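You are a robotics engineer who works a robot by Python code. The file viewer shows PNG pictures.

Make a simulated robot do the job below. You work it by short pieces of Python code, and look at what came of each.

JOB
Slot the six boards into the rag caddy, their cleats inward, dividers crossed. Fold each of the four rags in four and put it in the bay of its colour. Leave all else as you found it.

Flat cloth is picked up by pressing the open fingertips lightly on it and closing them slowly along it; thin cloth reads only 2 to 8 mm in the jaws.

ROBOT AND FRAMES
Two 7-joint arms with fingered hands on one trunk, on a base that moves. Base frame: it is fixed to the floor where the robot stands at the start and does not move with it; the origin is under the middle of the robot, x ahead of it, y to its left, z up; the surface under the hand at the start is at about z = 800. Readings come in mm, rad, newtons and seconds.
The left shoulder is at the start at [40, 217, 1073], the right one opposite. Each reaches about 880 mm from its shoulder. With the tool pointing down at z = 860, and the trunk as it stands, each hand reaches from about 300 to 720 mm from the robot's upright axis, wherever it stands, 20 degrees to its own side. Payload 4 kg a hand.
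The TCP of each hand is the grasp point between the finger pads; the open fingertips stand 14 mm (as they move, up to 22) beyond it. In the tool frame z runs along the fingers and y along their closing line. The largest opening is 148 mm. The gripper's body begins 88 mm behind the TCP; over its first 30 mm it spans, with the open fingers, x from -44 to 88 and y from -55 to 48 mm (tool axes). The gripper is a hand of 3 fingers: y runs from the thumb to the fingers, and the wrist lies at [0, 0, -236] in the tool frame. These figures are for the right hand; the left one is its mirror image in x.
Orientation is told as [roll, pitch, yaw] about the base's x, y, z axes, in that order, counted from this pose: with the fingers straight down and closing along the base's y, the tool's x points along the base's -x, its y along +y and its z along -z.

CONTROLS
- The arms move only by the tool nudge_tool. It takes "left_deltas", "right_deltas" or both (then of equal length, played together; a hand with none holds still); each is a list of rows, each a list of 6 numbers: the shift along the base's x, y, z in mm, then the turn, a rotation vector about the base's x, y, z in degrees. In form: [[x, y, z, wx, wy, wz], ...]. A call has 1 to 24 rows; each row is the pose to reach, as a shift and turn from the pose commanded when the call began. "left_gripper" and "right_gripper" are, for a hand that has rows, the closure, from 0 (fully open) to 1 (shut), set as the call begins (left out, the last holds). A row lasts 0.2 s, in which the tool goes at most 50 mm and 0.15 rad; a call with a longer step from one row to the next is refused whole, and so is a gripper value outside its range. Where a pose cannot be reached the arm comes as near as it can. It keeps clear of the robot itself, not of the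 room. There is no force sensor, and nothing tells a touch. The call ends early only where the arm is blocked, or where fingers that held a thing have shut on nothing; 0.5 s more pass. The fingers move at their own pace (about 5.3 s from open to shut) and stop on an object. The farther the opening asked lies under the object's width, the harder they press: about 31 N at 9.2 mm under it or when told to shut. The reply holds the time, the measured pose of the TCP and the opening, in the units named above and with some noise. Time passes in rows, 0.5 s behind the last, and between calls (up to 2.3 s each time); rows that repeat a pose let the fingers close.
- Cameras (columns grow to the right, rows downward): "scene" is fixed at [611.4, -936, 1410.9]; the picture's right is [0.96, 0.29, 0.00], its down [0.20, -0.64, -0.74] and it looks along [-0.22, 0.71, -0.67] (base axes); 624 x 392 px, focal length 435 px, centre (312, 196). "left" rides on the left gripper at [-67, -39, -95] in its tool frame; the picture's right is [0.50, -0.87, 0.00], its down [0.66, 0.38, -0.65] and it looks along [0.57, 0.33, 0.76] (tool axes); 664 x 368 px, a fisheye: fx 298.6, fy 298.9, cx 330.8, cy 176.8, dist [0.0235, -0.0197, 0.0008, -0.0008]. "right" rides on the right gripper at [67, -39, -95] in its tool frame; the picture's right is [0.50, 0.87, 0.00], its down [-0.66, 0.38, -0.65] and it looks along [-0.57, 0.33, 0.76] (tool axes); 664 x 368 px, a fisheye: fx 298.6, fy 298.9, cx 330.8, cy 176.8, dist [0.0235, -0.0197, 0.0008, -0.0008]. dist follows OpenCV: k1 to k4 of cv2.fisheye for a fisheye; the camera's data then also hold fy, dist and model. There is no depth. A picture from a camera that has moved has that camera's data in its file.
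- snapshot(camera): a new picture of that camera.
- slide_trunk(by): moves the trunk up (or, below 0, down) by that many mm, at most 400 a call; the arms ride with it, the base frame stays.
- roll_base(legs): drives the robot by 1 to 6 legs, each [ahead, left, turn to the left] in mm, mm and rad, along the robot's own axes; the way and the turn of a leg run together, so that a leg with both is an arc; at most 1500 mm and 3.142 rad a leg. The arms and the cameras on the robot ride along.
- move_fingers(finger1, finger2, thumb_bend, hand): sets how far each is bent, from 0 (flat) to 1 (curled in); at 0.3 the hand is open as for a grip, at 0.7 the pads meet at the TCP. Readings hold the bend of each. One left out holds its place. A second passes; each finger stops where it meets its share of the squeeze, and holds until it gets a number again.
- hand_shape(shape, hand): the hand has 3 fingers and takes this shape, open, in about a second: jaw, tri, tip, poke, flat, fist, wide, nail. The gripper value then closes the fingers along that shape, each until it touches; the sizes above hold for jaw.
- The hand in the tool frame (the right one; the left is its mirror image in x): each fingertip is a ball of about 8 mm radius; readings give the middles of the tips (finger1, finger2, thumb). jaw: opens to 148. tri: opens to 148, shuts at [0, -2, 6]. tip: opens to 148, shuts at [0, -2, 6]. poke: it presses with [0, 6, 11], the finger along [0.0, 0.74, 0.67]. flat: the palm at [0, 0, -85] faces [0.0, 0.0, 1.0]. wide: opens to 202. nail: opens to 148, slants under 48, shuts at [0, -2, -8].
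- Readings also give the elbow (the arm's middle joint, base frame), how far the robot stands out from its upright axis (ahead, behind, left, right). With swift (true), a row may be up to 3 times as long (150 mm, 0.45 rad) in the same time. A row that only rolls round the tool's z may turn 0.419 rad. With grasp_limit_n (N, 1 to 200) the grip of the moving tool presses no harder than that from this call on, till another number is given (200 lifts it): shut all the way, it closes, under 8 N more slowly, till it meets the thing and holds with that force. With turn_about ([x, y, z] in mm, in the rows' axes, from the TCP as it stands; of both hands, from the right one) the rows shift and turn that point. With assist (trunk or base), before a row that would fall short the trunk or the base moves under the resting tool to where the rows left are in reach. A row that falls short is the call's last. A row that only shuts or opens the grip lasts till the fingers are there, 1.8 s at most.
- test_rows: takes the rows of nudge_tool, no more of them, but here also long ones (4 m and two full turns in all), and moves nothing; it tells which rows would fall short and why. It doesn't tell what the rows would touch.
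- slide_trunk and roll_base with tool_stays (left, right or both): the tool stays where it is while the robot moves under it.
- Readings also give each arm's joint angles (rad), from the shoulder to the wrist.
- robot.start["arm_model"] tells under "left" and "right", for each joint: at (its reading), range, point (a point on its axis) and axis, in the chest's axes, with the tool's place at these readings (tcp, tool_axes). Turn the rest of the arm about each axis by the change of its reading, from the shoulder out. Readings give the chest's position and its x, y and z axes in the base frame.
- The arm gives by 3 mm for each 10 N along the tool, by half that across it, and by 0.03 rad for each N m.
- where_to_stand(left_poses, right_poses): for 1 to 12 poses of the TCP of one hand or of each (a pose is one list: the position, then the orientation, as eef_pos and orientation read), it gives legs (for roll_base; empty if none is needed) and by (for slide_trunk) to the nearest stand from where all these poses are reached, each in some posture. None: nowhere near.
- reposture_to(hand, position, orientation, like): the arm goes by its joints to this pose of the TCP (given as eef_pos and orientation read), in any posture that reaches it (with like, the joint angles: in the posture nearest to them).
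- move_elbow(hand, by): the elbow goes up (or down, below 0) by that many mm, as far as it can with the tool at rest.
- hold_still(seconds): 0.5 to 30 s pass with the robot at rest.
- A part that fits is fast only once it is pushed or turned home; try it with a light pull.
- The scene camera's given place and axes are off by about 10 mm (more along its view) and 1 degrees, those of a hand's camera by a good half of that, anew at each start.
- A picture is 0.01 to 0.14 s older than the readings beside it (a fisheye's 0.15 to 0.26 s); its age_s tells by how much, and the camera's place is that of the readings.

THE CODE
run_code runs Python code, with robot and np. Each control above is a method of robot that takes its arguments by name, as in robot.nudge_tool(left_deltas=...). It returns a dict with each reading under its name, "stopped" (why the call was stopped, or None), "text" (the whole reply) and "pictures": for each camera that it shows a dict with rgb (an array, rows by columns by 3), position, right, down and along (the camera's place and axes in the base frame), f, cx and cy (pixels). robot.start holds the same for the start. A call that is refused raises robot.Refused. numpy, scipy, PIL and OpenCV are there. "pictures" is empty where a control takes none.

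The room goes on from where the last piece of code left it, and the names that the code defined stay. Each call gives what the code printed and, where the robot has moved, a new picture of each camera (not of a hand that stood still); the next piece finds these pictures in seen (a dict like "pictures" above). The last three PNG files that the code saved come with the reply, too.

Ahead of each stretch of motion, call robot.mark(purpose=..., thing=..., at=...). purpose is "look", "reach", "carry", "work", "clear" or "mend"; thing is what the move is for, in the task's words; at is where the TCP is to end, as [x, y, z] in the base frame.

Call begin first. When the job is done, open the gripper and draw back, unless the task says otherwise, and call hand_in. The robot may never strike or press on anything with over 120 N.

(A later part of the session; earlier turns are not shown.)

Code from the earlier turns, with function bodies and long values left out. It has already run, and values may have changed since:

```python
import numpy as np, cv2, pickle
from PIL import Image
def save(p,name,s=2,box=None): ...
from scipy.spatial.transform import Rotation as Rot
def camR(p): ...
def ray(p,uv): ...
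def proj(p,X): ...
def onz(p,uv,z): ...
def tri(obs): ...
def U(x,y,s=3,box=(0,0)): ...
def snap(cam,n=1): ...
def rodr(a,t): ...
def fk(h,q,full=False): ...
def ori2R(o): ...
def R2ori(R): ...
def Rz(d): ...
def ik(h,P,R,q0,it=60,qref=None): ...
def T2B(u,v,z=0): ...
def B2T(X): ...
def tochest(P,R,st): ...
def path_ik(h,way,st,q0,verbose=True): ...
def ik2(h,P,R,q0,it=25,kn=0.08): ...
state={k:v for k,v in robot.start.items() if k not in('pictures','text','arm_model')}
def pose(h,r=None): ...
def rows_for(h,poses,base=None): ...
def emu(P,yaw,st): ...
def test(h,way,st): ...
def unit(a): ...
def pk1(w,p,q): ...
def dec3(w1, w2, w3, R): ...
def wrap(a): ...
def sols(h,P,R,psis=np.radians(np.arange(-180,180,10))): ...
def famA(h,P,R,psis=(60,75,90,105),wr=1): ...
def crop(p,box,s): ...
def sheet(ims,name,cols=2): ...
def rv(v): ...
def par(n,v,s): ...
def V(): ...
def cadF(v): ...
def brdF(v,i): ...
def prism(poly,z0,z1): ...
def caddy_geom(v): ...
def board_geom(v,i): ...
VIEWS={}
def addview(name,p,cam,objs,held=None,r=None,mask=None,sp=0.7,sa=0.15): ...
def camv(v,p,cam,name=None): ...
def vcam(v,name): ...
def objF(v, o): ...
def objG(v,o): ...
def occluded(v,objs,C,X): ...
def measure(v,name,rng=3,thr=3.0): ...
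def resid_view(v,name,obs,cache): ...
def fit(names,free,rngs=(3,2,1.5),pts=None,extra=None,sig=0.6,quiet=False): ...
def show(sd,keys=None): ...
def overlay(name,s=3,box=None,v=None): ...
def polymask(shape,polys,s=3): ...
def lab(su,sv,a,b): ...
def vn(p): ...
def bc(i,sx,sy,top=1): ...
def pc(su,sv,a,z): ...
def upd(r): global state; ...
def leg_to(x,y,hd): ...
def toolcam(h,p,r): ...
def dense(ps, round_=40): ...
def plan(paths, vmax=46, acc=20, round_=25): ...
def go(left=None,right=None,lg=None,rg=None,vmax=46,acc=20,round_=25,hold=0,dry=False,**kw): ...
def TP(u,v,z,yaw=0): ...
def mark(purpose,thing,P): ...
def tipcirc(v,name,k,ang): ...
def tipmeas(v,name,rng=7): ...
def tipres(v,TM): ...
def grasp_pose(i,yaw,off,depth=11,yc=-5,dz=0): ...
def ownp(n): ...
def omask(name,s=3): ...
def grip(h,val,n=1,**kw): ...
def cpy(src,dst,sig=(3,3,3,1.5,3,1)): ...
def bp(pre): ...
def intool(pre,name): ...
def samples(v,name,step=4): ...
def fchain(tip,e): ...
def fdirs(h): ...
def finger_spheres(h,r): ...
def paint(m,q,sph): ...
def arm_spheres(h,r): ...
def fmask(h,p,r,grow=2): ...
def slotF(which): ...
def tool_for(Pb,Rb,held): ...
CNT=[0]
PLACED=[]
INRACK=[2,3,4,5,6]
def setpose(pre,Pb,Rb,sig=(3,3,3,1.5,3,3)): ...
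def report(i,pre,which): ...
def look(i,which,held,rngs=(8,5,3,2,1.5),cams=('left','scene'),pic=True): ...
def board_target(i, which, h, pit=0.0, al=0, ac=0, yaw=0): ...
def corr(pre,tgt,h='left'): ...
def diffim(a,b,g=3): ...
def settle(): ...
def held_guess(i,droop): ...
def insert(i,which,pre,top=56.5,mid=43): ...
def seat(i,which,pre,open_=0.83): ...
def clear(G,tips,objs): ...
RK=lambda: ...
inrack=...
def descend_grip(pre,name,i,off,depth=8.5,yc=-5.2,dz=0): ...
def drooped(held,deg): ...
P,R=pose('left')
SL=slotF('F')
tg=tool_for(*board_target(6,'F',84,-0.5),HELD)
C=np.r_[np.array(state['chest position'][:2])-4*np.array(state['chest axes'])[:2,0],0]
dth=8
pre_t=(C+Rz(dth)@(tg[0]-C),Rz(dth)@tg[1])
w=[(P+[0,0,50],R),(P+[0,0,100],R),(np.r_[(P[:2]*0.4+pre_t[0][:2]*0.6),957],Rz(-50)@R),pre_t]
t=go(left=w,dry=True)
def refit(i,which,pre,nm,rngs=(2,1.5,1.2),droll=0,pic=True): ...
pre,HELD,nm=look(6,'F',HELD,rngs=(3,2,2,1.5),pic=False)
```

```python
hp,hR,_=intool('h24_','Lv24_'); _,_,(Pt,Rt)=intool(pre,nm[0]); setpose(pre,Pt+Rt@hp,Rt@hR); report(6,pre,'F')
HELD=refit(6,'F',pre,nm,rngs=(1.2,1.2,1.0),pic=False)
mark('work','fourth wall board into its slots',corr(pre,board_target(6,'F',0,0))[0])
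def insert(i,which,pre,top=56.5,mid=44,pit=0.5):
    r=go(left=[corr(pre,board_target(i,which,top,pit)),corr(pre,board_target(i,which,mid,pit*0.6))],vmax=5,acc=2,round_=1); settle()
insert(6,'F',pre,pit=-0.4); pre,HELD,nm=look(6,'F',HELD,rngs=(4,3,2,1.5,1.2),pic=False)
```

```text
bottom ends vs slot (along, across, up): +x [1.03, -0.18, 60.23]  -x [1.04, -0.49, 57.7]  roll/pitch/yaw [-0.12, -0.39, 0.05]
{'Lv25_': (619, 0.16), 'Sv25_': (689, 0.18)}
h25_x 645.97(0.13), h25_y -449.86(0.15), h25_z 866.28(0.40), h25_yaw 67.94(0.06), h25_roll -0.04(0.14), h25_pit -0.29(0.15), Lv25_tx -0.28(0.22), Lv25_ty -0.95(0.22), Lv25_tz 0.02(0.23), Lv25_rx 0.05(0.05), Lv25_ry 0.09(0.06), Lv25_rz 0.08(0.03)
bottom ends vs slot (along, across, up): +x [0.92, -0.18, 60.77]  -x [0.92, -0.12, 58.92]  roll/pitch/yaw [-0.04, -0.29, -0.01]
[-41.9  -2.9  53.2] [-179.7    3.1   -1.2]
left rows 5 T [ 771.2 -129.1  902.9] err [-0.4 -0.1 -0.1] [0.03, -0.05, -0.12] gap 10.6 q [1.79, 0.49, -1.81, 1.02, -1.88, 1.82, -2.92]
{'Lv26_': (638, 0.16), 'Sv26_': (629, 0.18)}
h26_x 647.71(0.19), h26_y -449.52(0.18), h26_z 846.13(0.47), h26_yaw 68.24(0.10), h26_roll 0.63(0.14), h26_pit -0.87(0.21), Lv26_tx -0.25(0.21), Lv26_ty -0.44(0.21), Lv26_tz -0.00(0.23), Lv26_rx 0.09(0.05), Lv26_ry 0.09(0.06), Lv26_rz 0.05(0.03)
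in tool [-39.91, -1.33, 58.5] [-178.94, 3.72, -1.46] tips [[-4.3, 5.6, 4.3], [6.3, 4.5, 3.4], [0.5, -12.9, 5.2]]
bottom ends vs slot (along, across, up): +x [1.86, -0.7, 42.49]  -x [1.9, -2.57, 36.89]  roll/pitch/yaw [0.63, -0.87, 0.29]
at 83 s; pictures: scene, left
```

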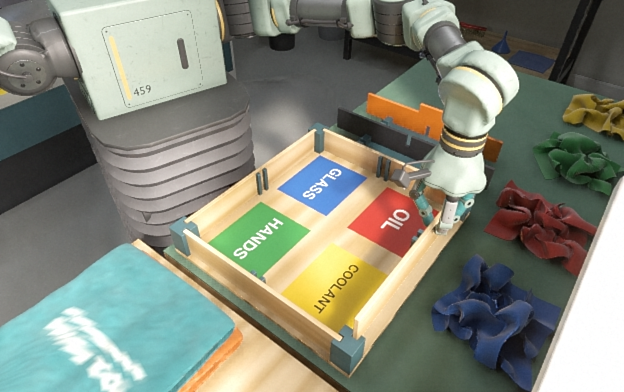

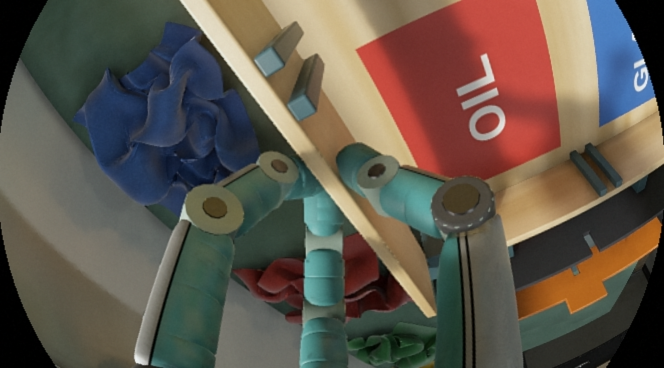

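```python
hp,hR,_=intool('h25_','Lv25_'); _,_,(Pt,Rt)=intool(pre,nm[0]); setpose(pre,Pt+Rt@hp,Rt@hR,sig=(.7,.7,.7,.3,.5,.3)); report(6,pre,'F')
HELD=refit(6,'F',pre,nm,rngs=(1.2,1.2,1.0),pic=False); e=report(6,pre,'F')
save(diffim(VIEWS[nm[0]]['p'],VIEWS['Lv25_']['p'],2),'a.png',2)
if e[:,2].max()<50 and abs(HELD[0]-hp).max()<1.5:
    seat(6,'F',pre); pre,H_,nm=look(6,'F',HELD,rngs=(2,1.5,1.5,1.2),pic=False); PLACED.append((6,pre))
```

```text
bottom ends vs slot (along, across, up): +x [0.16, 0.07, 45.82]  -x [0.16, -0.06, 44.28]  roll/pitch/yaw [-0.09, -0.24, 0.02]
{'Lv26_': (622, 0.19), 'Sv26_': (686, 0.18)}
h26_x 645.65(0.13), h26_y -450.35(0.13), h26_z 851.97(0.33), h26_yaw 67.98(0.07), h26_roll -0.31(0.11), h26_pit -0.18(0.15), Lv26_tx -0.31(0.20), Lv26_ty -0.49(0.20), Lv26_tz 0.09(0.23), Lv26_rx 0.09(0.05), Lv26_ry 0.11(0.06), Lv26_rz 0.06(0.03)
bottom ends vs slot (along, across, up): +x [0.34, 0.07, 46.13]  -x [0.34, -0.14, 44.95]  roll/pitch/yaw [-0.31, -0.18, 0.03]
[-41.8  -2.9  52.6] [-179.9    3.    -1.2]
bottom ends vs slot (along, across, up): +x [0.34, 0.07, 46.13]  -x [0.34, -0.14, 44.95]  roll/pitch/yaw [-0.31, -0.18, 0.03]
left rows 6 T [ 772.1 -129.   857.2] err [ 0.6 -0.1  2.4] [0.03, 0.03, -0.04] gap 10.8 q [1.71, 0.5, -1.8, 1.03, -1.89, 1.74, -2.88]
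{'Lv27_': (573, 0.22), 'Sv27_': (679, 0.18)}
h27_x 643.03(0.46), h27_y -450.27(0.17), h27_z 803.80(0.37), h27_yaw 67.73(0.08), h27_roll 4.13(0.49), h27_pit 0.86(0.19), Lv27_tx -0.10(0.18), Lv27_ty -0.70(0.18), Lv27_tz 0.04(0.22), Lv27_rx 0.04(0.05), Lv27_ry 0.03(0.06), Lv27_rz 0.01(0.04)
in tool [-41.96, -5.39, 55.54] [-175.74, 2.14, -1.05] tips [[-16.4, 11.4, 6.8], [18.7, 9.8, 6.1], [0.2, -20.6, 6.8]]
bottom ends vs slot (along, across, up): +x [-0.59, 1.74, -5.42]  -x [-0.55, 3.1, 0.14]  roll/pitch/yaw [4.13, 0.86, -0.21]
at 86 s; pictures: scene, left, a.png
```

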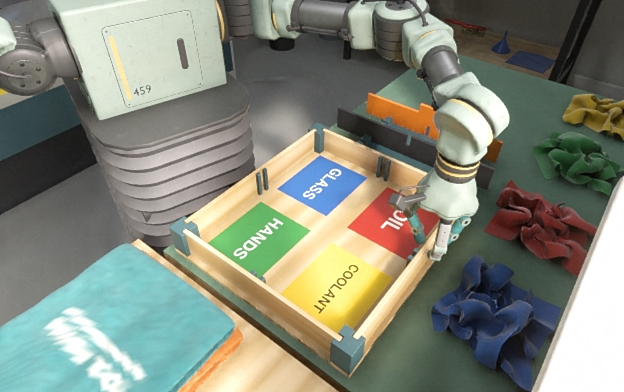

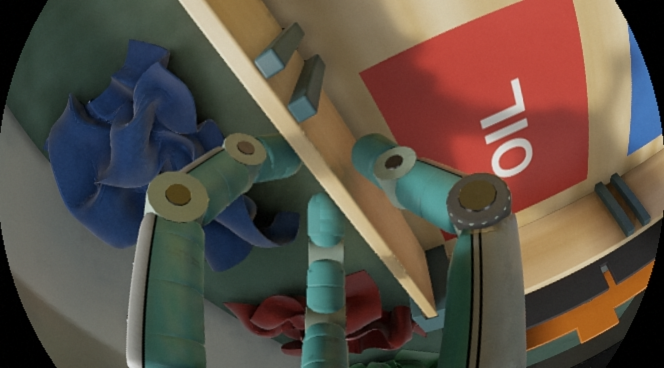

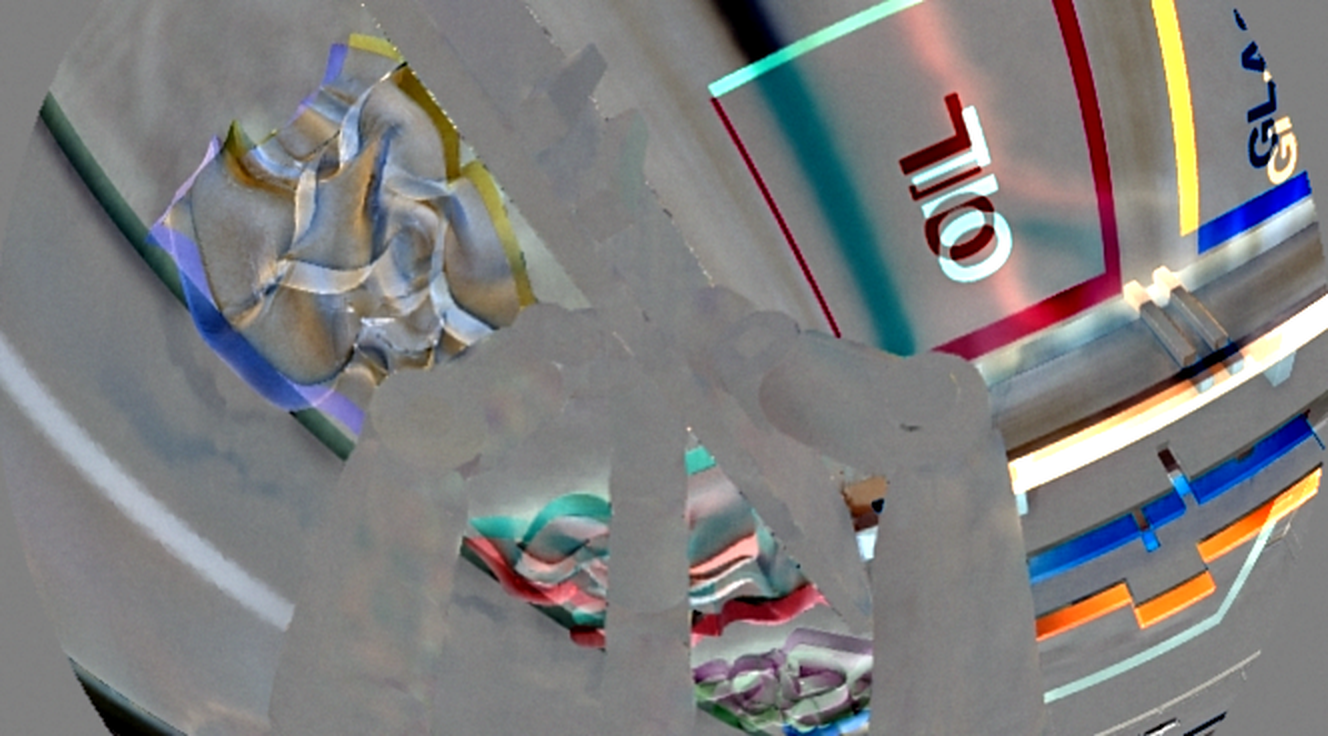

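```python
setpose(pre,*board_target(6,'F',0.5),sig=(1,1,.5,.3,.7,.15)); refit(6,'F',pre,nm,rngs=(1.5,1.2,1.0),pic=False)
def look(i,which,held,rngs=(8,5,3,2,1.5),cams=('left','scene'),pic=True,sig=(3,3,3,1.5,3,3)):
    CNT[0]+=1; k=CNT[0]; pre='h%d_'%k; P,R=pose('left'); setpose(pre,P+R@held[0],R@held[1],sig)
    objs=['c',(i,pre)]+[(j,'b%d'%j) for j in INRACK if j!=i]+PLACED; names=[]; free=bp(pre)
    for c in cams:
        p=snap(c,3); n=c[0].upper()+'v%d_'%k; addview(n,p,c,objs,mask=fmask(c,p,state)); names.append(n)
        if c!='scene': free+=ownp(n)
    # camera first, on the fixed things; then the board rides with the corrected tool
    VIEWS[names[0]]['objs']=objs; fit(names[:1],ownp(names[0])+bp(pre),rngs=(3,),quiet=True)
    _,_,(Pt,Rt)=intool(pre,names[0]); setpose(pre,Pt+Rt@held[0],Rt@held[1],sig)
    sd=fit(names,free,rngs=rngs); show(sd)
    hp,hR,Tt=intool(pre,names[0]); print('in tool',hp.round(2).tolist(),Rot.from_matrix(hR).as_euler('xyz',degrees=True).round(2).tolist(),'tips',state['left_fingertips'])
    if which: report(i,pre,which)
    if pic:
        Image.fromarray(overlay(names[0],3)).save('a.png')
        if 'scene' in cams:
            c=proj(vcam(V(),names[1]),objF(V(),(0,pre))[0])[0].astype(int); x0=int(np.clip(c[0]-130,0,364));y0=int(np.clip(c[1]-100,0,202))
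            Image.fromarray(overlay(names[1],6,(x0,y0,x0+260,y0+190))).save('b.png')
    return pre,(hp,hR),names
TIGHT=(.8,.8,.8,.3,.5,.3)
tips=state['left_fingertips']; G=grasp_pose(2,0,23,depth=11,yc=-4.8); print(clear(G,tips,RK()+PLACED)); P,R=pose('left')
w=[(P+[0,0,45],R),(G[0]+[0,0,50],G[1]),(G[0]+[0,0,24],G[1])]
t=go(left=w,dry=True)
if 'every row' in t:
    mark('reach','long divider',G[0]); r=go(left=w,vmax=46,acc=14,round_=22); settle()
    pre,H,nm=look(2,None,inrack(2),rngs=(3,2,1.5),cams=('left',),pic=False,sig=(1,1,.3,.3,.7,.1))
    HELD=drooped(descend_grip(pre,nm[0],2,23,depth=11,yc=-4.6),1.5); INRACK.remove(2)
    P,R=pose('left'); SL=slotF('Dl2'); tg=tool_for(*board_target(2,'Dl2',68,0.4),HELD)
    mark('carry','long divider',tool_for(*SL,HELD)[0])
    w=[(P+[0,0,50],R),(P+[0,0,98],R),(np.r_[P[:2]*.25+tg[0][:2]*.75,950],Rz(70)@R),(tg[0]+[0,0,16],tg[1]),tg]
    r=go(left=w,vmax=44,acc=11,round_=25); settle()
    pre,HELD,nm=look(2,'Dl2',HELD,rngs=(8,5,3,2,1.5),sig=(1.5,1.5,1.5,1.5,1,2))
```

```text
{'Lv27_': (593, 0.23), 'Sv27_': (709, 0.18)}
h27_x 645.61(0.12), h27_y -450.54(0.11), h27_z 806.70(0.28), h27_yaw 68.22(0.05), h27_roll 0.34(0.12), h27_pit -0.03(0.11), Lv27_tx -0.26(0.17), Lv27_ty -0.66(0.18), Lv27_tz 0.20(0.22), Lv27_rx 0.07(0.05), Lv27_ry 0.08(0.06), Lv27_rz 0.03(0.04)
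bottom ends vs slot (along, across, up): +x [0.15, 0.81, 0.35]  -x [0.15, -0.94, 0.18]  roll/pitch/yaw [0.34, -0.03, 0.27]
[-41.4  -3.   52.5] [-179.6    3.    -1.5]
{2: [3.6, 2.1, 3.2], 5: [66.7, 62.6, 106.0], 1: [105.3, 103.6, 55.0], 3: [240.7, 203.7, 202.2], 4: [495.0, 492.7, 435.0], 6: [174.6, 204.4, 161.4]}
15 rows; every row is in reach
left fingertips at the last pose, as now bent (base frame): [[636.0, -106.0, 872.0], [603.0, -94.0, 872.0], [608.0, -129.0, 872.0]]
left rows 16 T [612.1 130.5 877.7] err [ 0.1  0.2 -0.5] [-0.06, -0.16, -0.02] gap 24.7 q [1.86, 1.33, -1.78, 1.9, -2.13, 1.97, -1.34]
{'Lv28_': (583, 0.2)}
h28_x 592.71(0.35), h28_y -105.71(0.20), h28_z 805.05(0.28), h28_yaw 158.16(0.06), h28_roll -0.08(0.12), h28_pit 0.02(0.10), Lv28_tx -0.09(0.15), Lv28_ty 0.01(0.11), Lv28_tz 0.22(0.07), Lv28_rx 0.01(0.04), Lv28_ry -0.01(0.03), Lv28_rz 0.03(0.02)
in tool [23.43, -4.94, 72.41] [179.9, 0.15, -0.2] tips [[-17.4, 11.0, 5.6], [18.7, 9.8, 6.1], [0.2, -20.6, 6.8]]
left rows 3 T [612.  130.5 854.9] err [0.3 0.4 0.6] [-0.04, -0.11, -0.02] gap 24.7 q [1.81, 1.34, -1.79, 1.91, -2.13, 1.9, -1.3]
gap 8.9 [[-3.6, 4.9, 4.3], [5.8, 5.4, 3.1], [-0.5, -13.5, 5.6]] [611.5 130.1 854.3]
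left rows 18 T [ 586.7 -152.1  925.1] err [ 0.1 -0.6  0.6] [0.39, 0.25, 0.14] gap 8.9 q [1.62, 0.65, -1.35, 1.87, -2.25, 2.24, 0.75]
{'Lv29_': (787, 0.21), 'Sv29_': (823, 0.21)}
h29_x 481.12(0.18), h29_y -384.92(0.32), h29_z 876.48(0.25), h29_yaw -110.14(0.11), h29_roll -1.05(0.10), h29_pit 0.88(0.20), Lv29_tx 0.08(0.16), Lv29_ty -0.26(0.15), Lv29_tz 0.31(0.07), Lv29_rx 0.02(0.04), Lv29_ry -0.08(0.03), Lv29_rz -0.14(0.02)
in tool [22.62, -4.48, 48.6] [179.37, -1.46, -1.92] tips [[-2.8, 4.6, 4.1], [5.8, 5.4, 3.1], [0.0, -12.1, 4.7]]
bottom ends vs slot (along, across, up): +x [0.66, 7.73, 67.06]  -x [0.92, -5.12, 73.02]  roll/pitch/yaw [-1.05, 0.88, 1.91]
at 99 s; pictures: scene, left, a.png, b.png
```

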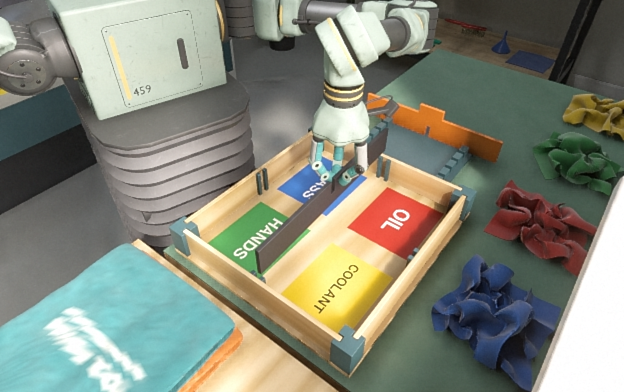

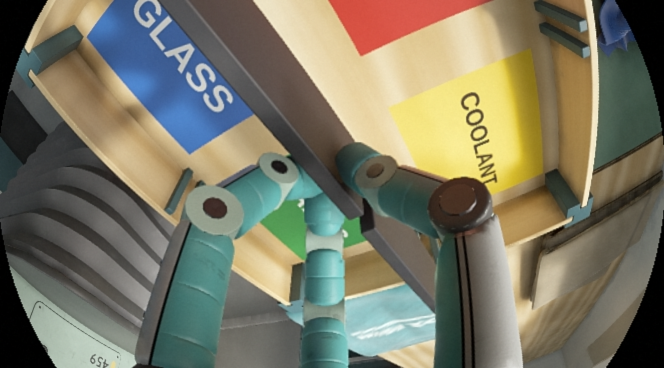

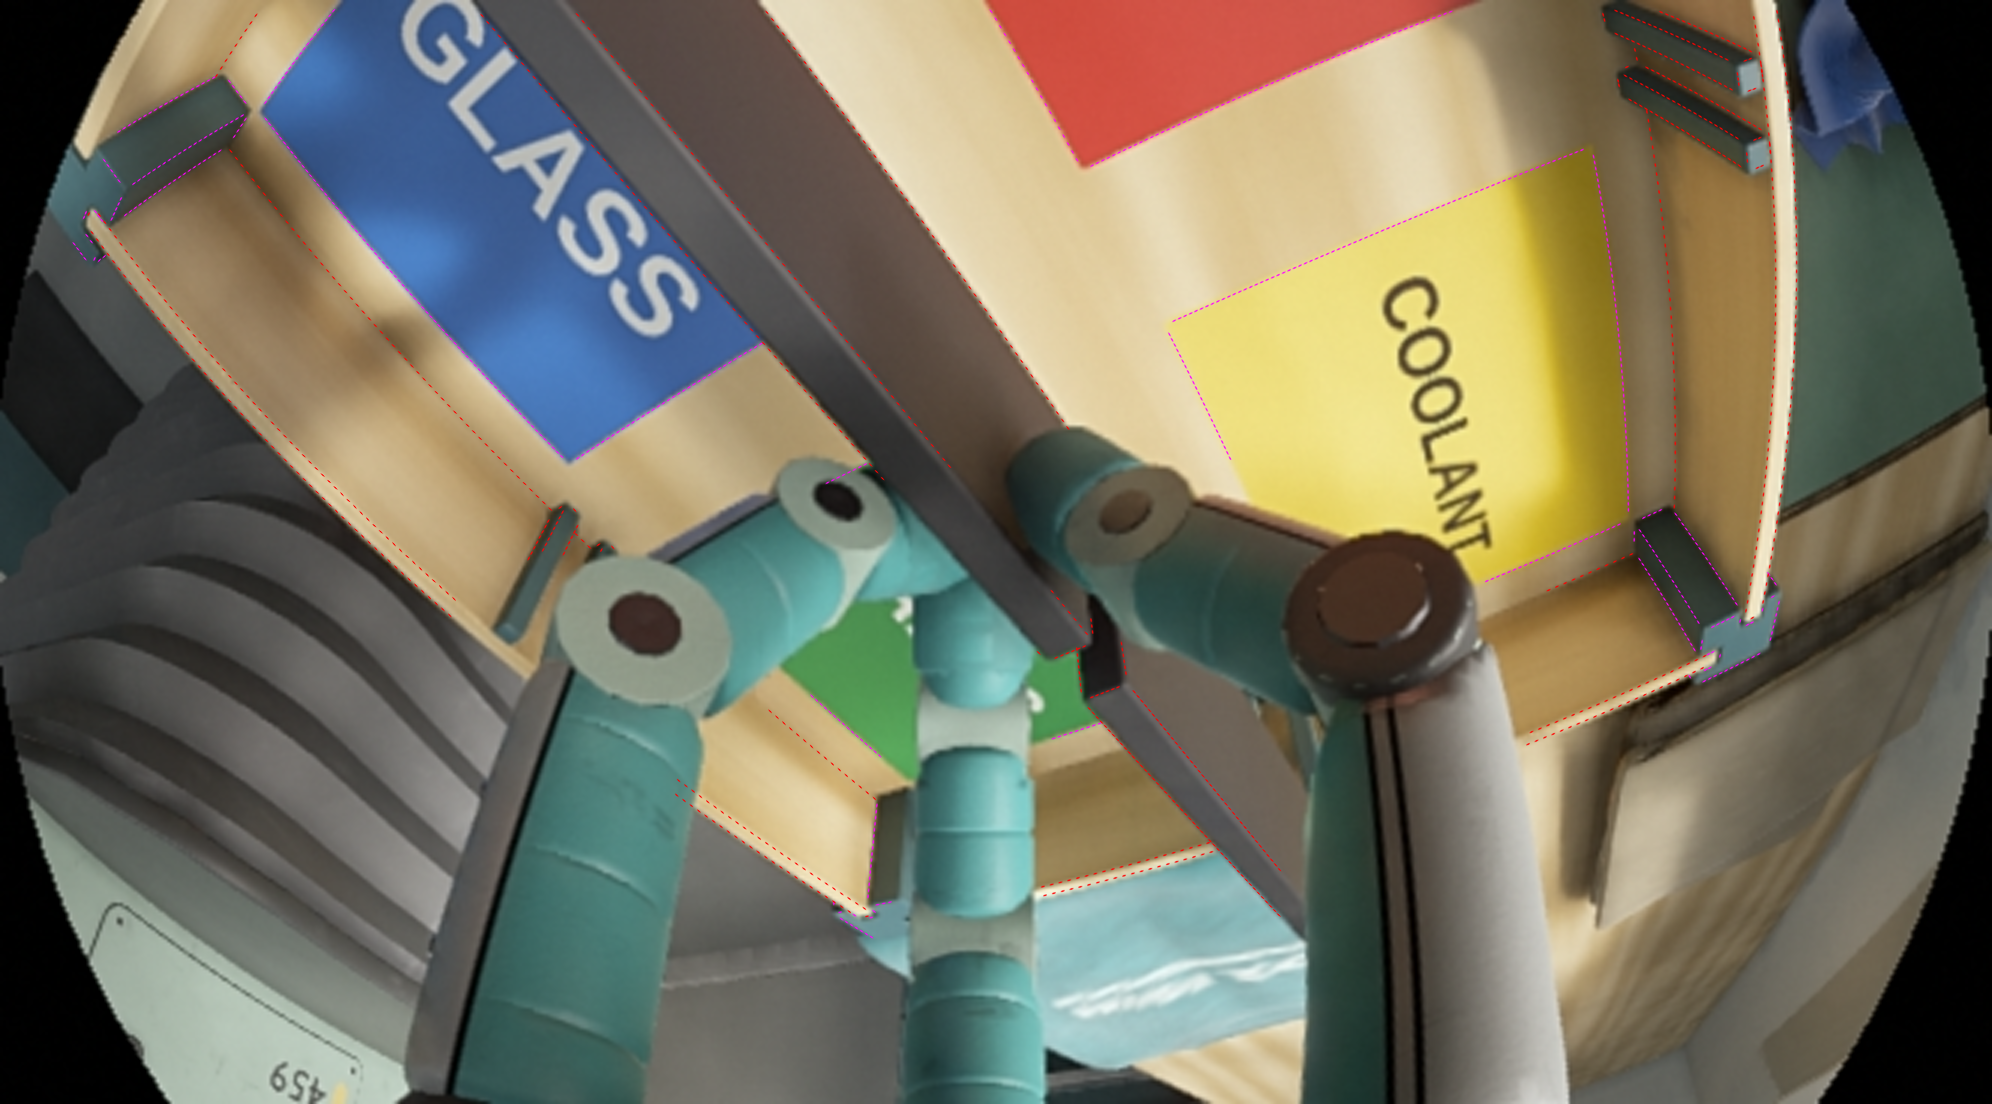

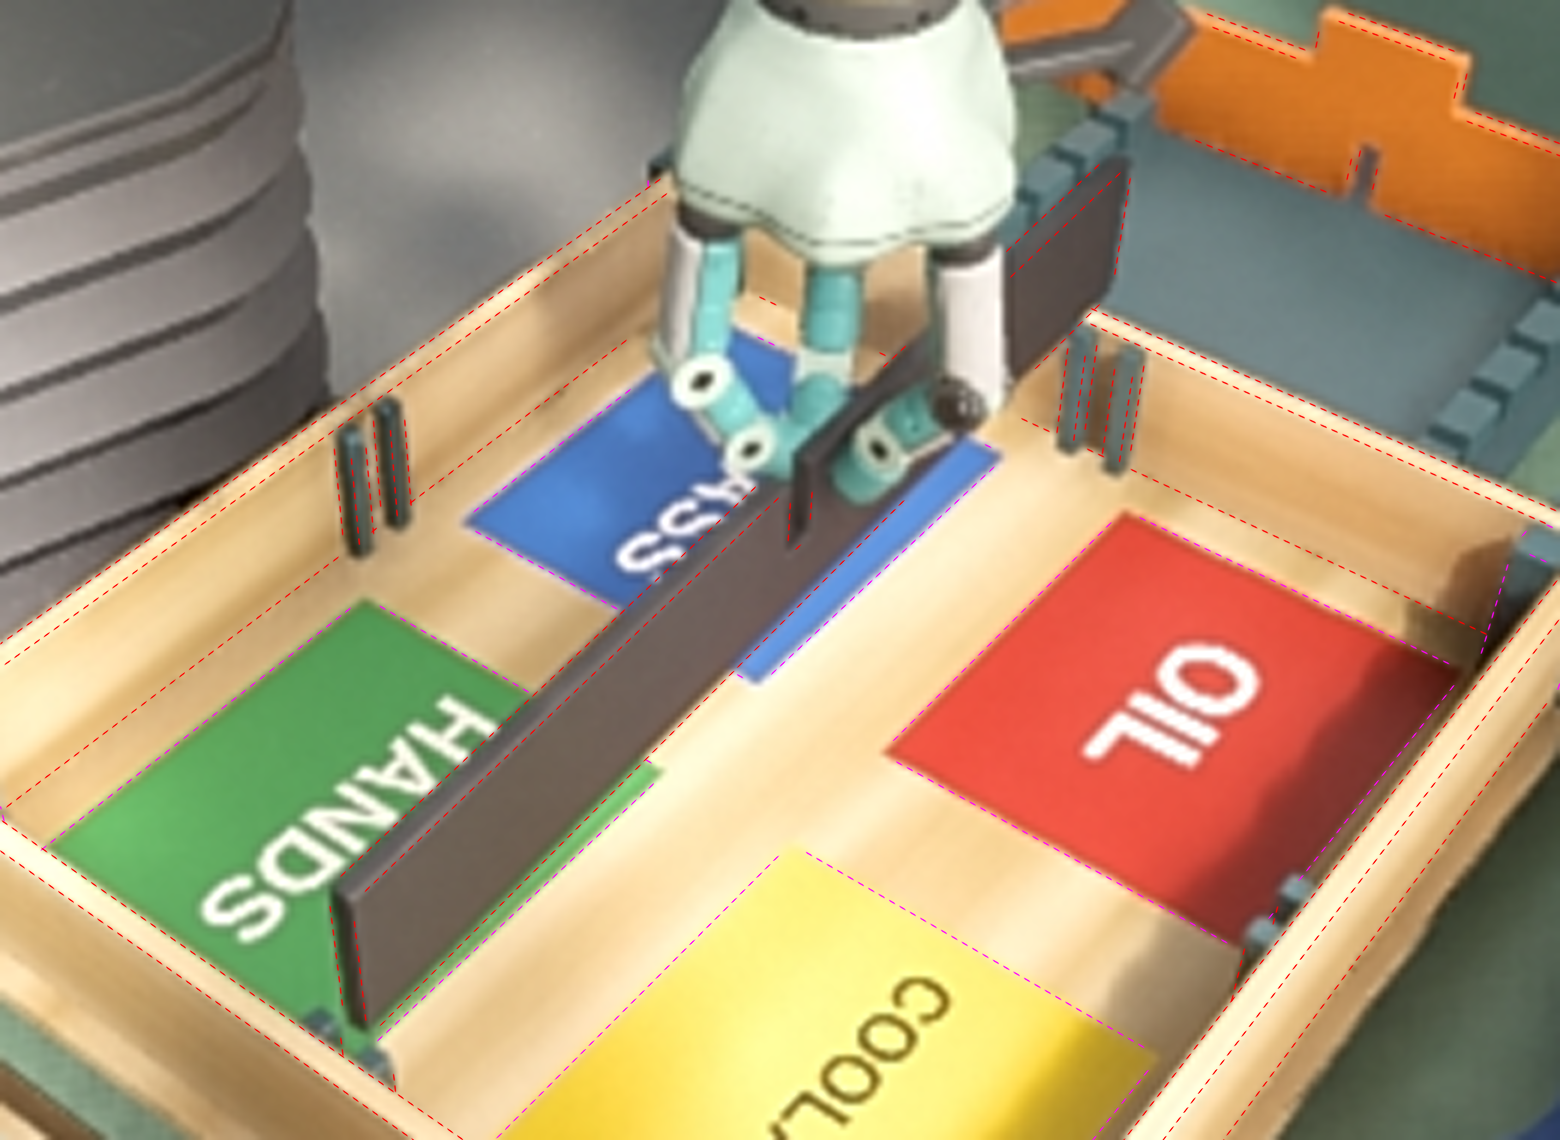

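```python
def grooves(which,walls):
    Ps,Rs=slotF(which); g=[]
    for i,p in PLACED:
        if i in walls:
            Pb,Rb=objF(V(),(0,p)); g.append((Pb+Rb@[0,4,54]-Ps)@Rs)
    g=np.array(sorted(g,key=lambda a:-a[0])); print('grooves',g.round(2).tolist())
    return dict(al=g[:,0].mean(),ac=g[:,1].mean(),yaw=np.degrees((g[0,1]-g[1,1])/(g[0,0]-g[1,0])))
GV=grooves('Dl2',(1,4)); print(GV)
r=go(left=[corr(pre,board_target(2,'Dl2',57.5,0.4,**GV))],acc=6); settle()
pre,HELD,nm=look(2,'Dl2',HELD,rngs=(2,1.5,1.2),pic=False,sig=TIGHT)
e=report(2,pre,'Dl2')
def insert(i,which,pre,top=56.5,mid=44,pit=0.5,**k):
    r=go(left=[corr(pre,board_target(i,which,top,pit,**k)),corr(pre,board_target(i,which,mid,pit*0.6,**k))],vmax=5,acc=2,round_=1); settle()
if abs(e[:,:2]).max()<3:
    mark('work','long divider into the cleats',corr(pre,board_target(2,'Dl2',0,0))[0])
    insert(2,'Dl2',pre,top=56,pit=0.4,**GV); pre,HELD,nm=look(2,'Dl2',HELD,rngs=(5,3,2,1.5),pic=False,sig=(1.5,1.5,1.5,1,1,2))
```

```text
grooves [[194.74, -0.19, 53.64], [-194.0, 0.88, 54.59]]
{'al': np.float64(0.3683455546414365), 'ac': np.float64(0.3460048266040231), 'yaw': np.float64(-0.15799090531911758)}
left rows 3 T [ 585.9 -150.8  913.4] err [ 0.4  0.1 -0.4] [0.04, -0.04, -0.08] gap 8.9 q [1.6, 0.66, -1.35, 1.9, -2.27, 2.21, 0.74]
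{'Lv30_': (779, 0.21), 'Sv30_': (814, 0.2)}
h30_x 480.45(0.18), h30_y -383.55(0.28), h30_z 864.84(0.25), h30_yaw -112.33(0.09), h30_roll -0.01(0.10), h30_pit 0.37(0.17), Lv30_tx 0.05(0.15), Lv30_ty -0.04(0.15), Lv30_tz 0.45(0.07), Lv30_rx 0.03(0.04), Lv30_ry -0.09(0.02), Lv30_rz -0.10(0.02)
in tool [22.43, -4.52, 48.41] [179.32, -1.39, -1.91] tips [[-2.8, 4.6, 4.1], [5.8, 5.4, 3.1], [0.0, -12.1, 4.7]]
bottom ends vs slot (along, across, up): +x [-0.23, -0.76, 57.17]  -x [-0.22, 1.1, 59.63]  roll/pitch/yaw [-0.01, 0.37, -0.28]
bottom ends vs slot (along, across, up): +x [-0.23, -0.76, 57.17]  -x [-0.22, 1.1, 59.63]  roll/pitch/yaw [-0.01, 0.37, -0.28]
left rows 5 T [ 585.6 -151.2  899.7] err [-0.1 -0.1  0.1] [-0.16, -0.1, -0.11] gap 8.9 q [1.57, 0.67, -1.35, 1.92, -2.28, 2.18, 0.76]
{'Lv31_': (809, 0.23), 'Sv31_': (813, 0.2)}
h31_x 480.53(0.19), h31_y -384.41(0.32), h31_z 851.50(0.26), h31_yaw -112.30(0.11), h31_roll 0.22(0.10), h31_pit 0.12(0.21), Lv31_tx 0.06(0.13), Lv31_ty -0.34(0.13), Lv31_tz 0.40(0.06), Lv31_rx 0.02(0.03), Lv31_ry -0.08(0.02), Lv31_rz -0.13(0.02)
in tool [22.48, -4.55, 48.31] [179.4, -1.37, -1.91] tips [[-2.8, 4.6, 4.1], [5.8, 5.4, 3.1], [0.0, -12.1, 4.7]]
bottom ends vs slot (along, across, up): +x [0.54, -0.26, 44.65]  -x [0.55, 1.41, 45.47]  roll/pitch/yaw [0.22, 0.12, -0.25]
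at 102 s; pictures: scene, left
```

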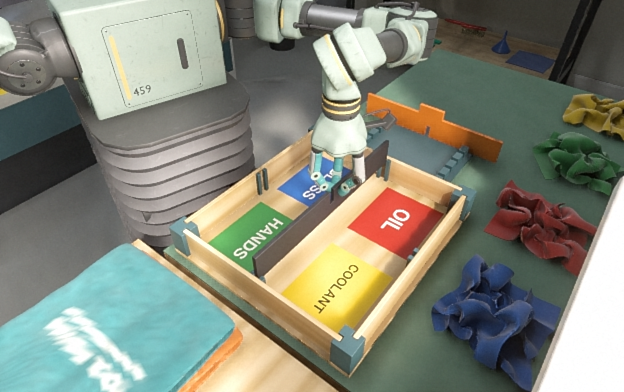

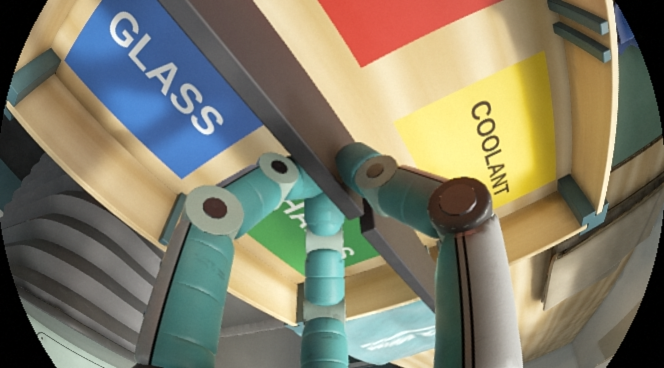

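```python
def seat(i,which,pre,open_=0.83,thing='board',**k):
    go(left=[corr(pre,board_target(i,which,-2.5,0,**k))],vmax=14,acc=5)
    mark('clear',thing,pose('left')[0]+[0,0,45])
    upd(robot.nudge_tool(left_deltas=[[0,0,1.5,0,0,0],[0,0,2.5,0,0,0],[0,0,2.5,0,0,0]],left_gripper=open_)); settle()
seat(2,'Dl2',pre,open_=0.8,thing='long divider',**GV); pre,H_,nm=look(2,'Dl2',HELD,rngs=(3,2,1.5),pic=False,sig=(1.5,1.5,1,.5,1,.5)); PLACED.append((2,pre))
G=grasp_pose(5,0,0,depth=11,yc=-5,dz=22); P,R=pose('left')
w=[(P+[0,0,50],R),(G[0]+[0,0,50],G[1]),(G[0]+[0,0,24],G[1])]
t=go(left=w+[G,(G[0]+[0,0,80],G[1]),TP(587,-170,950,0),TP(587,-170,876,0)],dry=True)
if 'every row' in t:
    mark('reach','short divider',G[0]); r=go(left=w,vmax=46,acc=14,round_=22); settle()
    pre,H,nm=look(5,None,inrack(5),rngs=(3,2,1.5),cams=('left',),pic=False,sig=(1,1,.3,.3,.7,.1))
    HELD=descend_grip(pre,nm[0],5,0,depth=11,yc=-4.6,dz=22); INRACK.remove(5)
    P,R=pose('left'); SL=slotF('Ds'); tg=tool_for(*board_target(5,'Ds',68,0.4),HELD)
    mark('carry','short divider',tool_for(*SL,HELD)[0])
    w=[(P+[0,0,45],R),(P+[0,-10,84],R),(tg[0]+[0,0,14],tg[1]),tg]
    r=go(left=w,vmax=44,acc=11,round_=22); settle()
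    pre,HELD,nm=look(5,'Ds',HELD,rngs=(8,5,3,2,1.5),sig=(1.5,1.5,1.5,1.5,1,2))
```

```text
left rows 6 T [ 585.4 -151.1  855.1] err [-0.2 -0.1  2.9] [-0.07, -0.33, -0.09] gap 9.1 q [1.47, 0.68, -1.37, 1.94, -2.33, 2.1, 0.8]
{'Lv32_': (806, 0.22), 'Sv32_': (806, 0.19)}
h32_x 480.29(0.28), h32_y -384.16(0.38), h32_z 806.97(0.39), h32_yaw -112.41(0.09), h32_roll -0.27(0.11), h32_pit 0.02(0.19), Lv32_tx -0.20(0.10), Lv32_ty -0.24(0.10), Lv32_tz 0.39(0.06), Lv32_rx -0.01(0.03), Lv32_ry -0.07(0.02), Lv32_rz -0.15(0.02)
in tool [22.89, -4.34, 48.11] [178.82, -1.36, -1.78] tips [[-19.6, 12.4, 5.5], [19.1, 11.6, 6.0], [-0.7, -23.1, 6.4]]
bottom ends vs slot (along, across, up): +x [0.4, -0.95, 0.45]  -x [0.41, 1.45, 0.61]  roll/pitch/yaw [-0.27, 0.02, -0.36]
27 rows; every row is in reach
left fingertips at the last pose, as now bent (base frame): [[502.0, -375.0, 871.0], [466.0, -362.0, 870.0], [471.0, -400.0, 870.0]]
left rows 16 T [588.2 233.  900. ] err [-0.4  0.   0. ] [0.44, 0.01, 0.23] gap 30.0 q [1.9, 1.54, -1.7, 1.83, -2.3, 2.21, -1.74]
{'Lv33_': (288, 0.11)}
h33_x 631.30(0.50), h33_y -10.75(0.40), h33_z 805.35(0.28), h33_yaw 157.89(0.09), h33_roll -0.26(0.11), h33_pit 0.00(0.09), Lv33_tx -0.25(0.54), Lv33_ty 0.56(0.46), Lv33_tz -0.01(0.42), Lv33_rx -0.07(0.10), Lv33_ry -0.08(0.08), Lv33_rz -0.05(0.08)
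in tool [-1.07, -6.18, 95.28] [-179.74, -0.19, 0.1] tips [[-19.6, 12.4, 5.5], [19.1, 11.6, 6.0], [-0.7, -23.1, 6.4]]
left rows 3 T [589.1 231.2 875.8] err [-0.1 -0.5 -0.1] [0.0, 0.0, 0.11] gap 30.0 q [1.84, 1.55, -1.72, 1.84, -2.24, 2.08, -1.67]
gap 11.5 [[-6.2, 4.4, 1.7], [1.8, 5.3, 4.5], [-0.6, -13.6, 5.4]] [588.8 231.6 875.2]
left rows 15 T [ 589.6 -170.9  946.4] err [0.7 0.5 0.3] [-0.1, 0.14, 0.07] gap 11.5 q [1.72, 0.59, -1.41, 1.8, -2.19, 2.22, -0.8]
{'Lv34_': (762, 0.2), 'Sv34_': (790, 0.21)}
h34_x 476.06(0.48), h34_y -381.61(0.49), h34_z 876.50(0.39), h34_yaw 159.16(0.27), h34_roll -0.31(0.22), h34_pit -6.99(0.32), Lv34_tx 0.50(0.17), Lv34_ty -0.51(0.15), Lv34_tz -0.07(0.07), Lv34_rx -0.09(0.03), Lv34_ry 0.02(0.03), Lv34_rz -0.00(0.02)
in tool [4.77, -2.57, 69.75] [179.84, 7.02, -1.01] tips [[-7.5, 5.4, 1.6], [1.8, 5.3, 4.5], [-0.4, -11.8, 4.9]]
bottom ends vs slot (along, across, up): +x [3.3, 3.27, 91.13]  -x [5.95, -4.01, 49.0]  roll/pitch/yaw [-0.31, -6.99, 1.21]
at 118 s; pictures: scene, left, a.png, b.png
```

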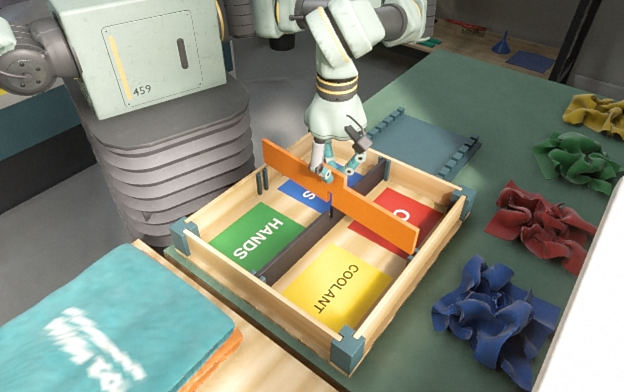

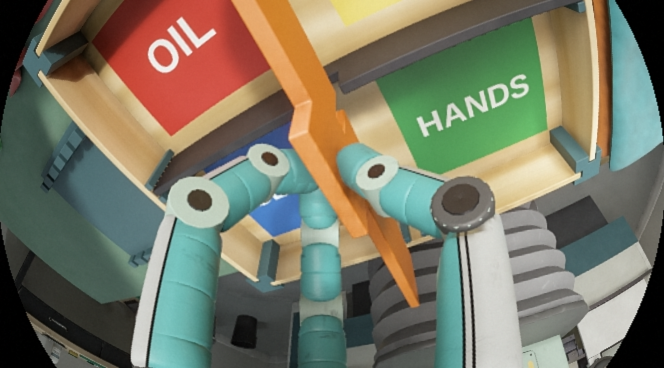

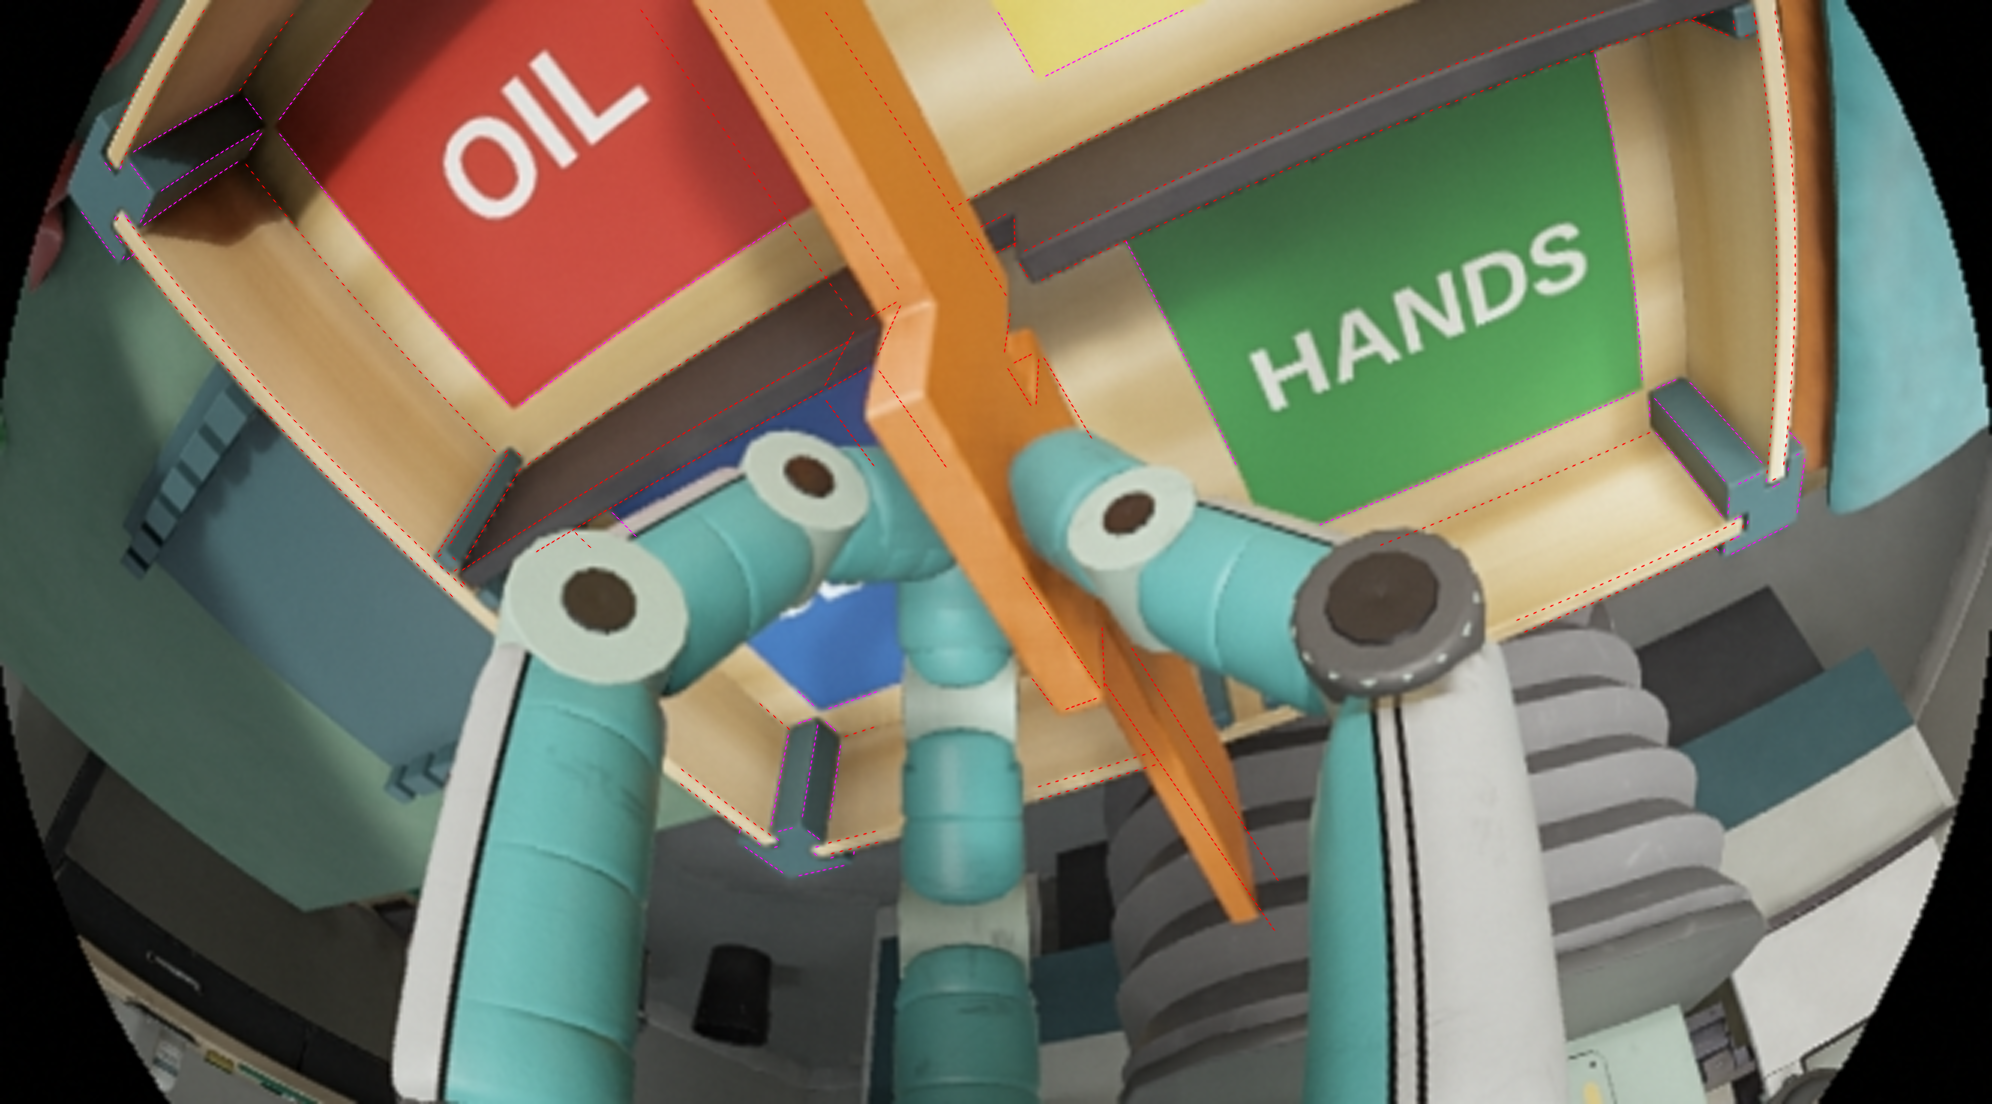

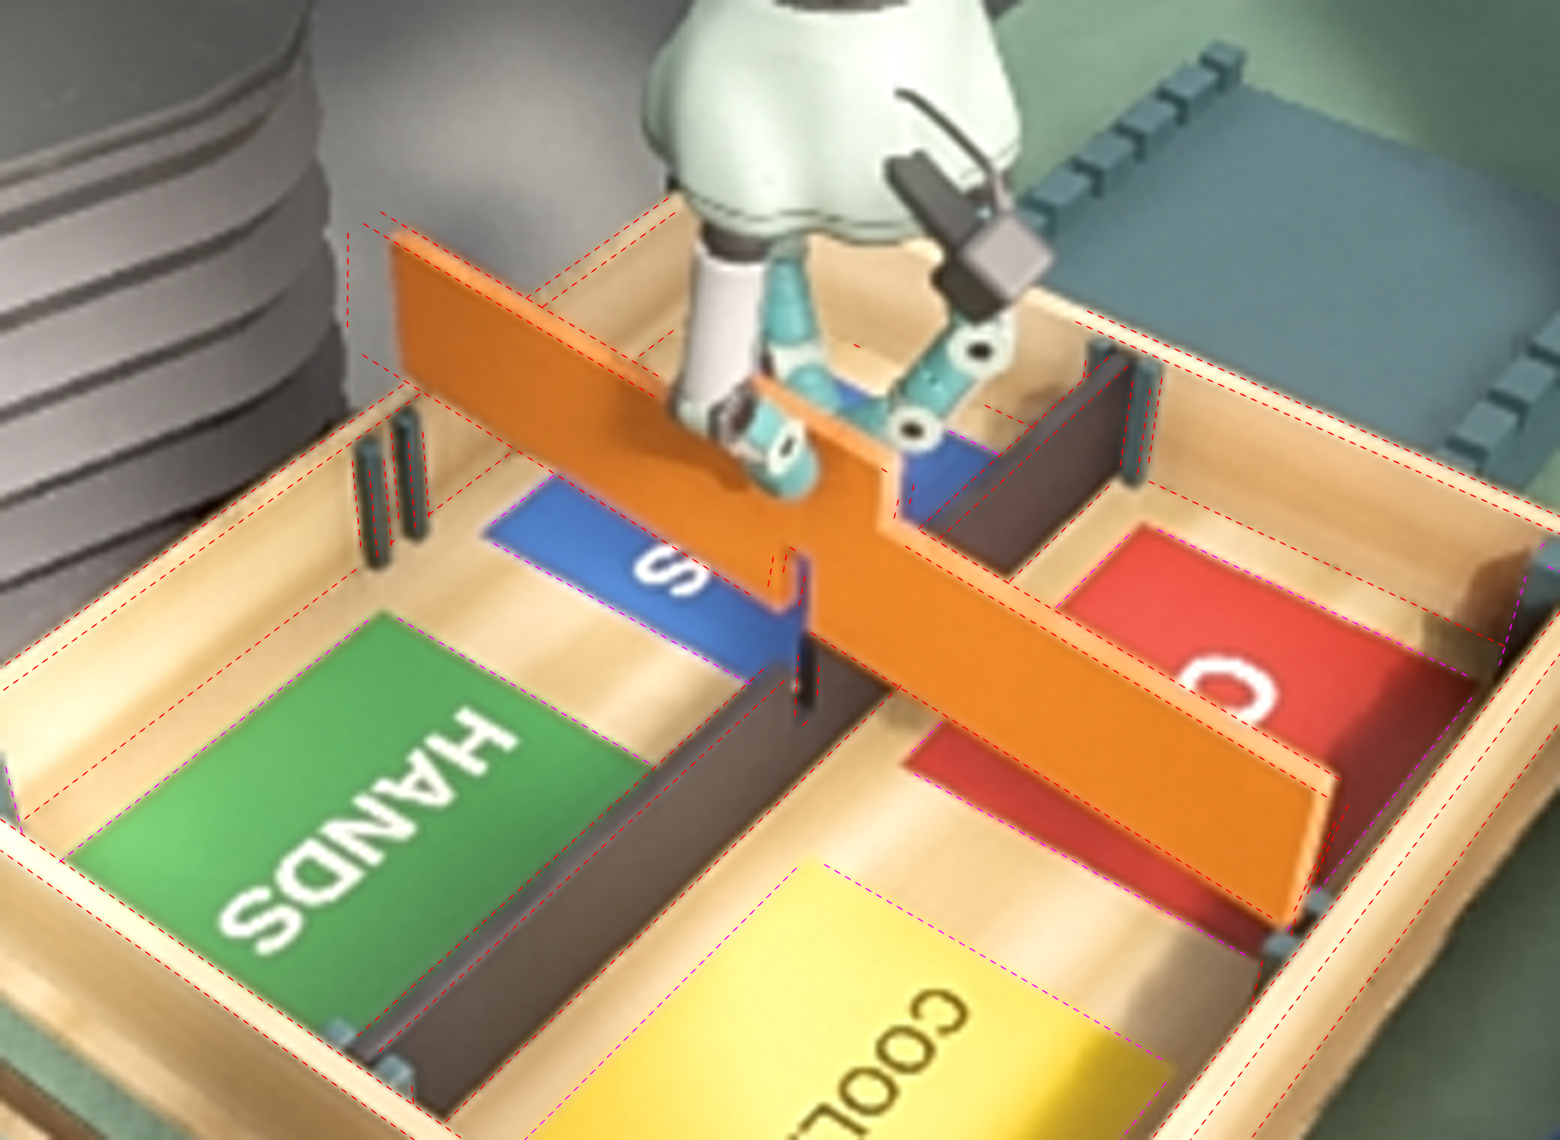

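```python
c=proj(vcam(V(),nm[1]),objF(V(),(0,pre))[0])[0].astype(int); x0=int(np.clip(c[0]-130,0,364));y0=int(np.clip(c[1]-100,0,202))
o=(5,pre); K=lambda *a:(lambda v:a); Lh=173;Hh=54;h2=76.1;w_=29.8
pt=[(nm[1],o,K(Lh,4,Hh),U(391,238,6,(x0,y0))),(nm[1],o,K(Lh,4,0),U(402,370,6,(x0,y0))),(nm[1],o,K(-Lh,4,Hh),U(1316,788,6,(x0,y0))),(nm[1],o,K(-Lh,4,0),U(1280,922,6,(x0,y0))),(nm[1],o,K(-w_,4,h2),U(880,466,6,(x0,y0))),
(nm[0],o,K(Lh,-4,Hh),U(1230,922)),(nm[0],o,K(Lh,4,Hh),U(1257,915)),(nm[0],o,K(-w_,-4,h2),U(868,417)),(nm[0],o,K(-w_,4,h2),U(917,400)),(nm[0],o,K(w_,-4,h2),U(1060,712)),(nm[0],o,K(w_,4,h2),U(1100,698)),(nm[0],o,K(-w_,4,Hh),U(934,302))]
setpose(pre,*board_target(5,'Ds',68),sig=(10,10,10,10,5,10)); sd=fit([],bp(pre),rngs=(0,),pts=pt); report(5,pre,'Ds')
HELD=refit(5,'Ds',pre,nm,rngs=(2,1.5,1.2),pic=False)
Image.fromarray(overlay(nm[0],3)).save('a.png'); Image.fromarray(overlay(nm[1],6,(x0,y0,x0+260,y0+190))).save('b.png')
GV=grooves('Ds',(3,6)); print(GV); Ps,Rs=slotF('Ds'); print('notch',(objF(V(),PLACED[-1])[0]-Ps)@Rs)
```

```text
{}
bottom ends vs slot (along, across, up): +x [-0.92, -15.45, 70.13]  -x [0.37, 14.46, 69.49]  roll/pitch/yaw [-1.0, -0.11, -4.96]
{'Lv34_': (897, 0.18), 'Sv34_': (782, 0.17)}
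h34_x 480.73(0.18), h34_y -385.04(0.22), h34_z 877.56(0.24), h34_yaw 152.94(0.05), h34_roll -0.15(0.09), h34_pit -0.20(0.10), Lv34_tx 0.12(0.17), Lv34_ty -0.23(0.15), Lv34_tz -0.10(0.07), Lv34_rx -0.04(0.03), Lv34_ry 0.08(0.03), Lv34_rz 0.02(0.02)
bottom ends vs slot (along, across, up): +x [-1.66, -14.06, 71.72]  -x [-0.33, 16.16, 70.53]  roll/pitch/yaw [-0.15, -0.2, -5.01]
[-0.8 -4.2 68.8] [179.9   0.2   5.2]
grooves [[173.79, -0.58, 54.82], [-174.72, -0.11, 54.29]]
{'al': np.float64(-0.4645491892013638), 'ac': np.float64(-0.3478691484652567), 'yaw': np.float64(-0.07794411746989163)}
notch [-0.3  0.4  0.5]
at 118 s; pictures: a.png, b.png
```

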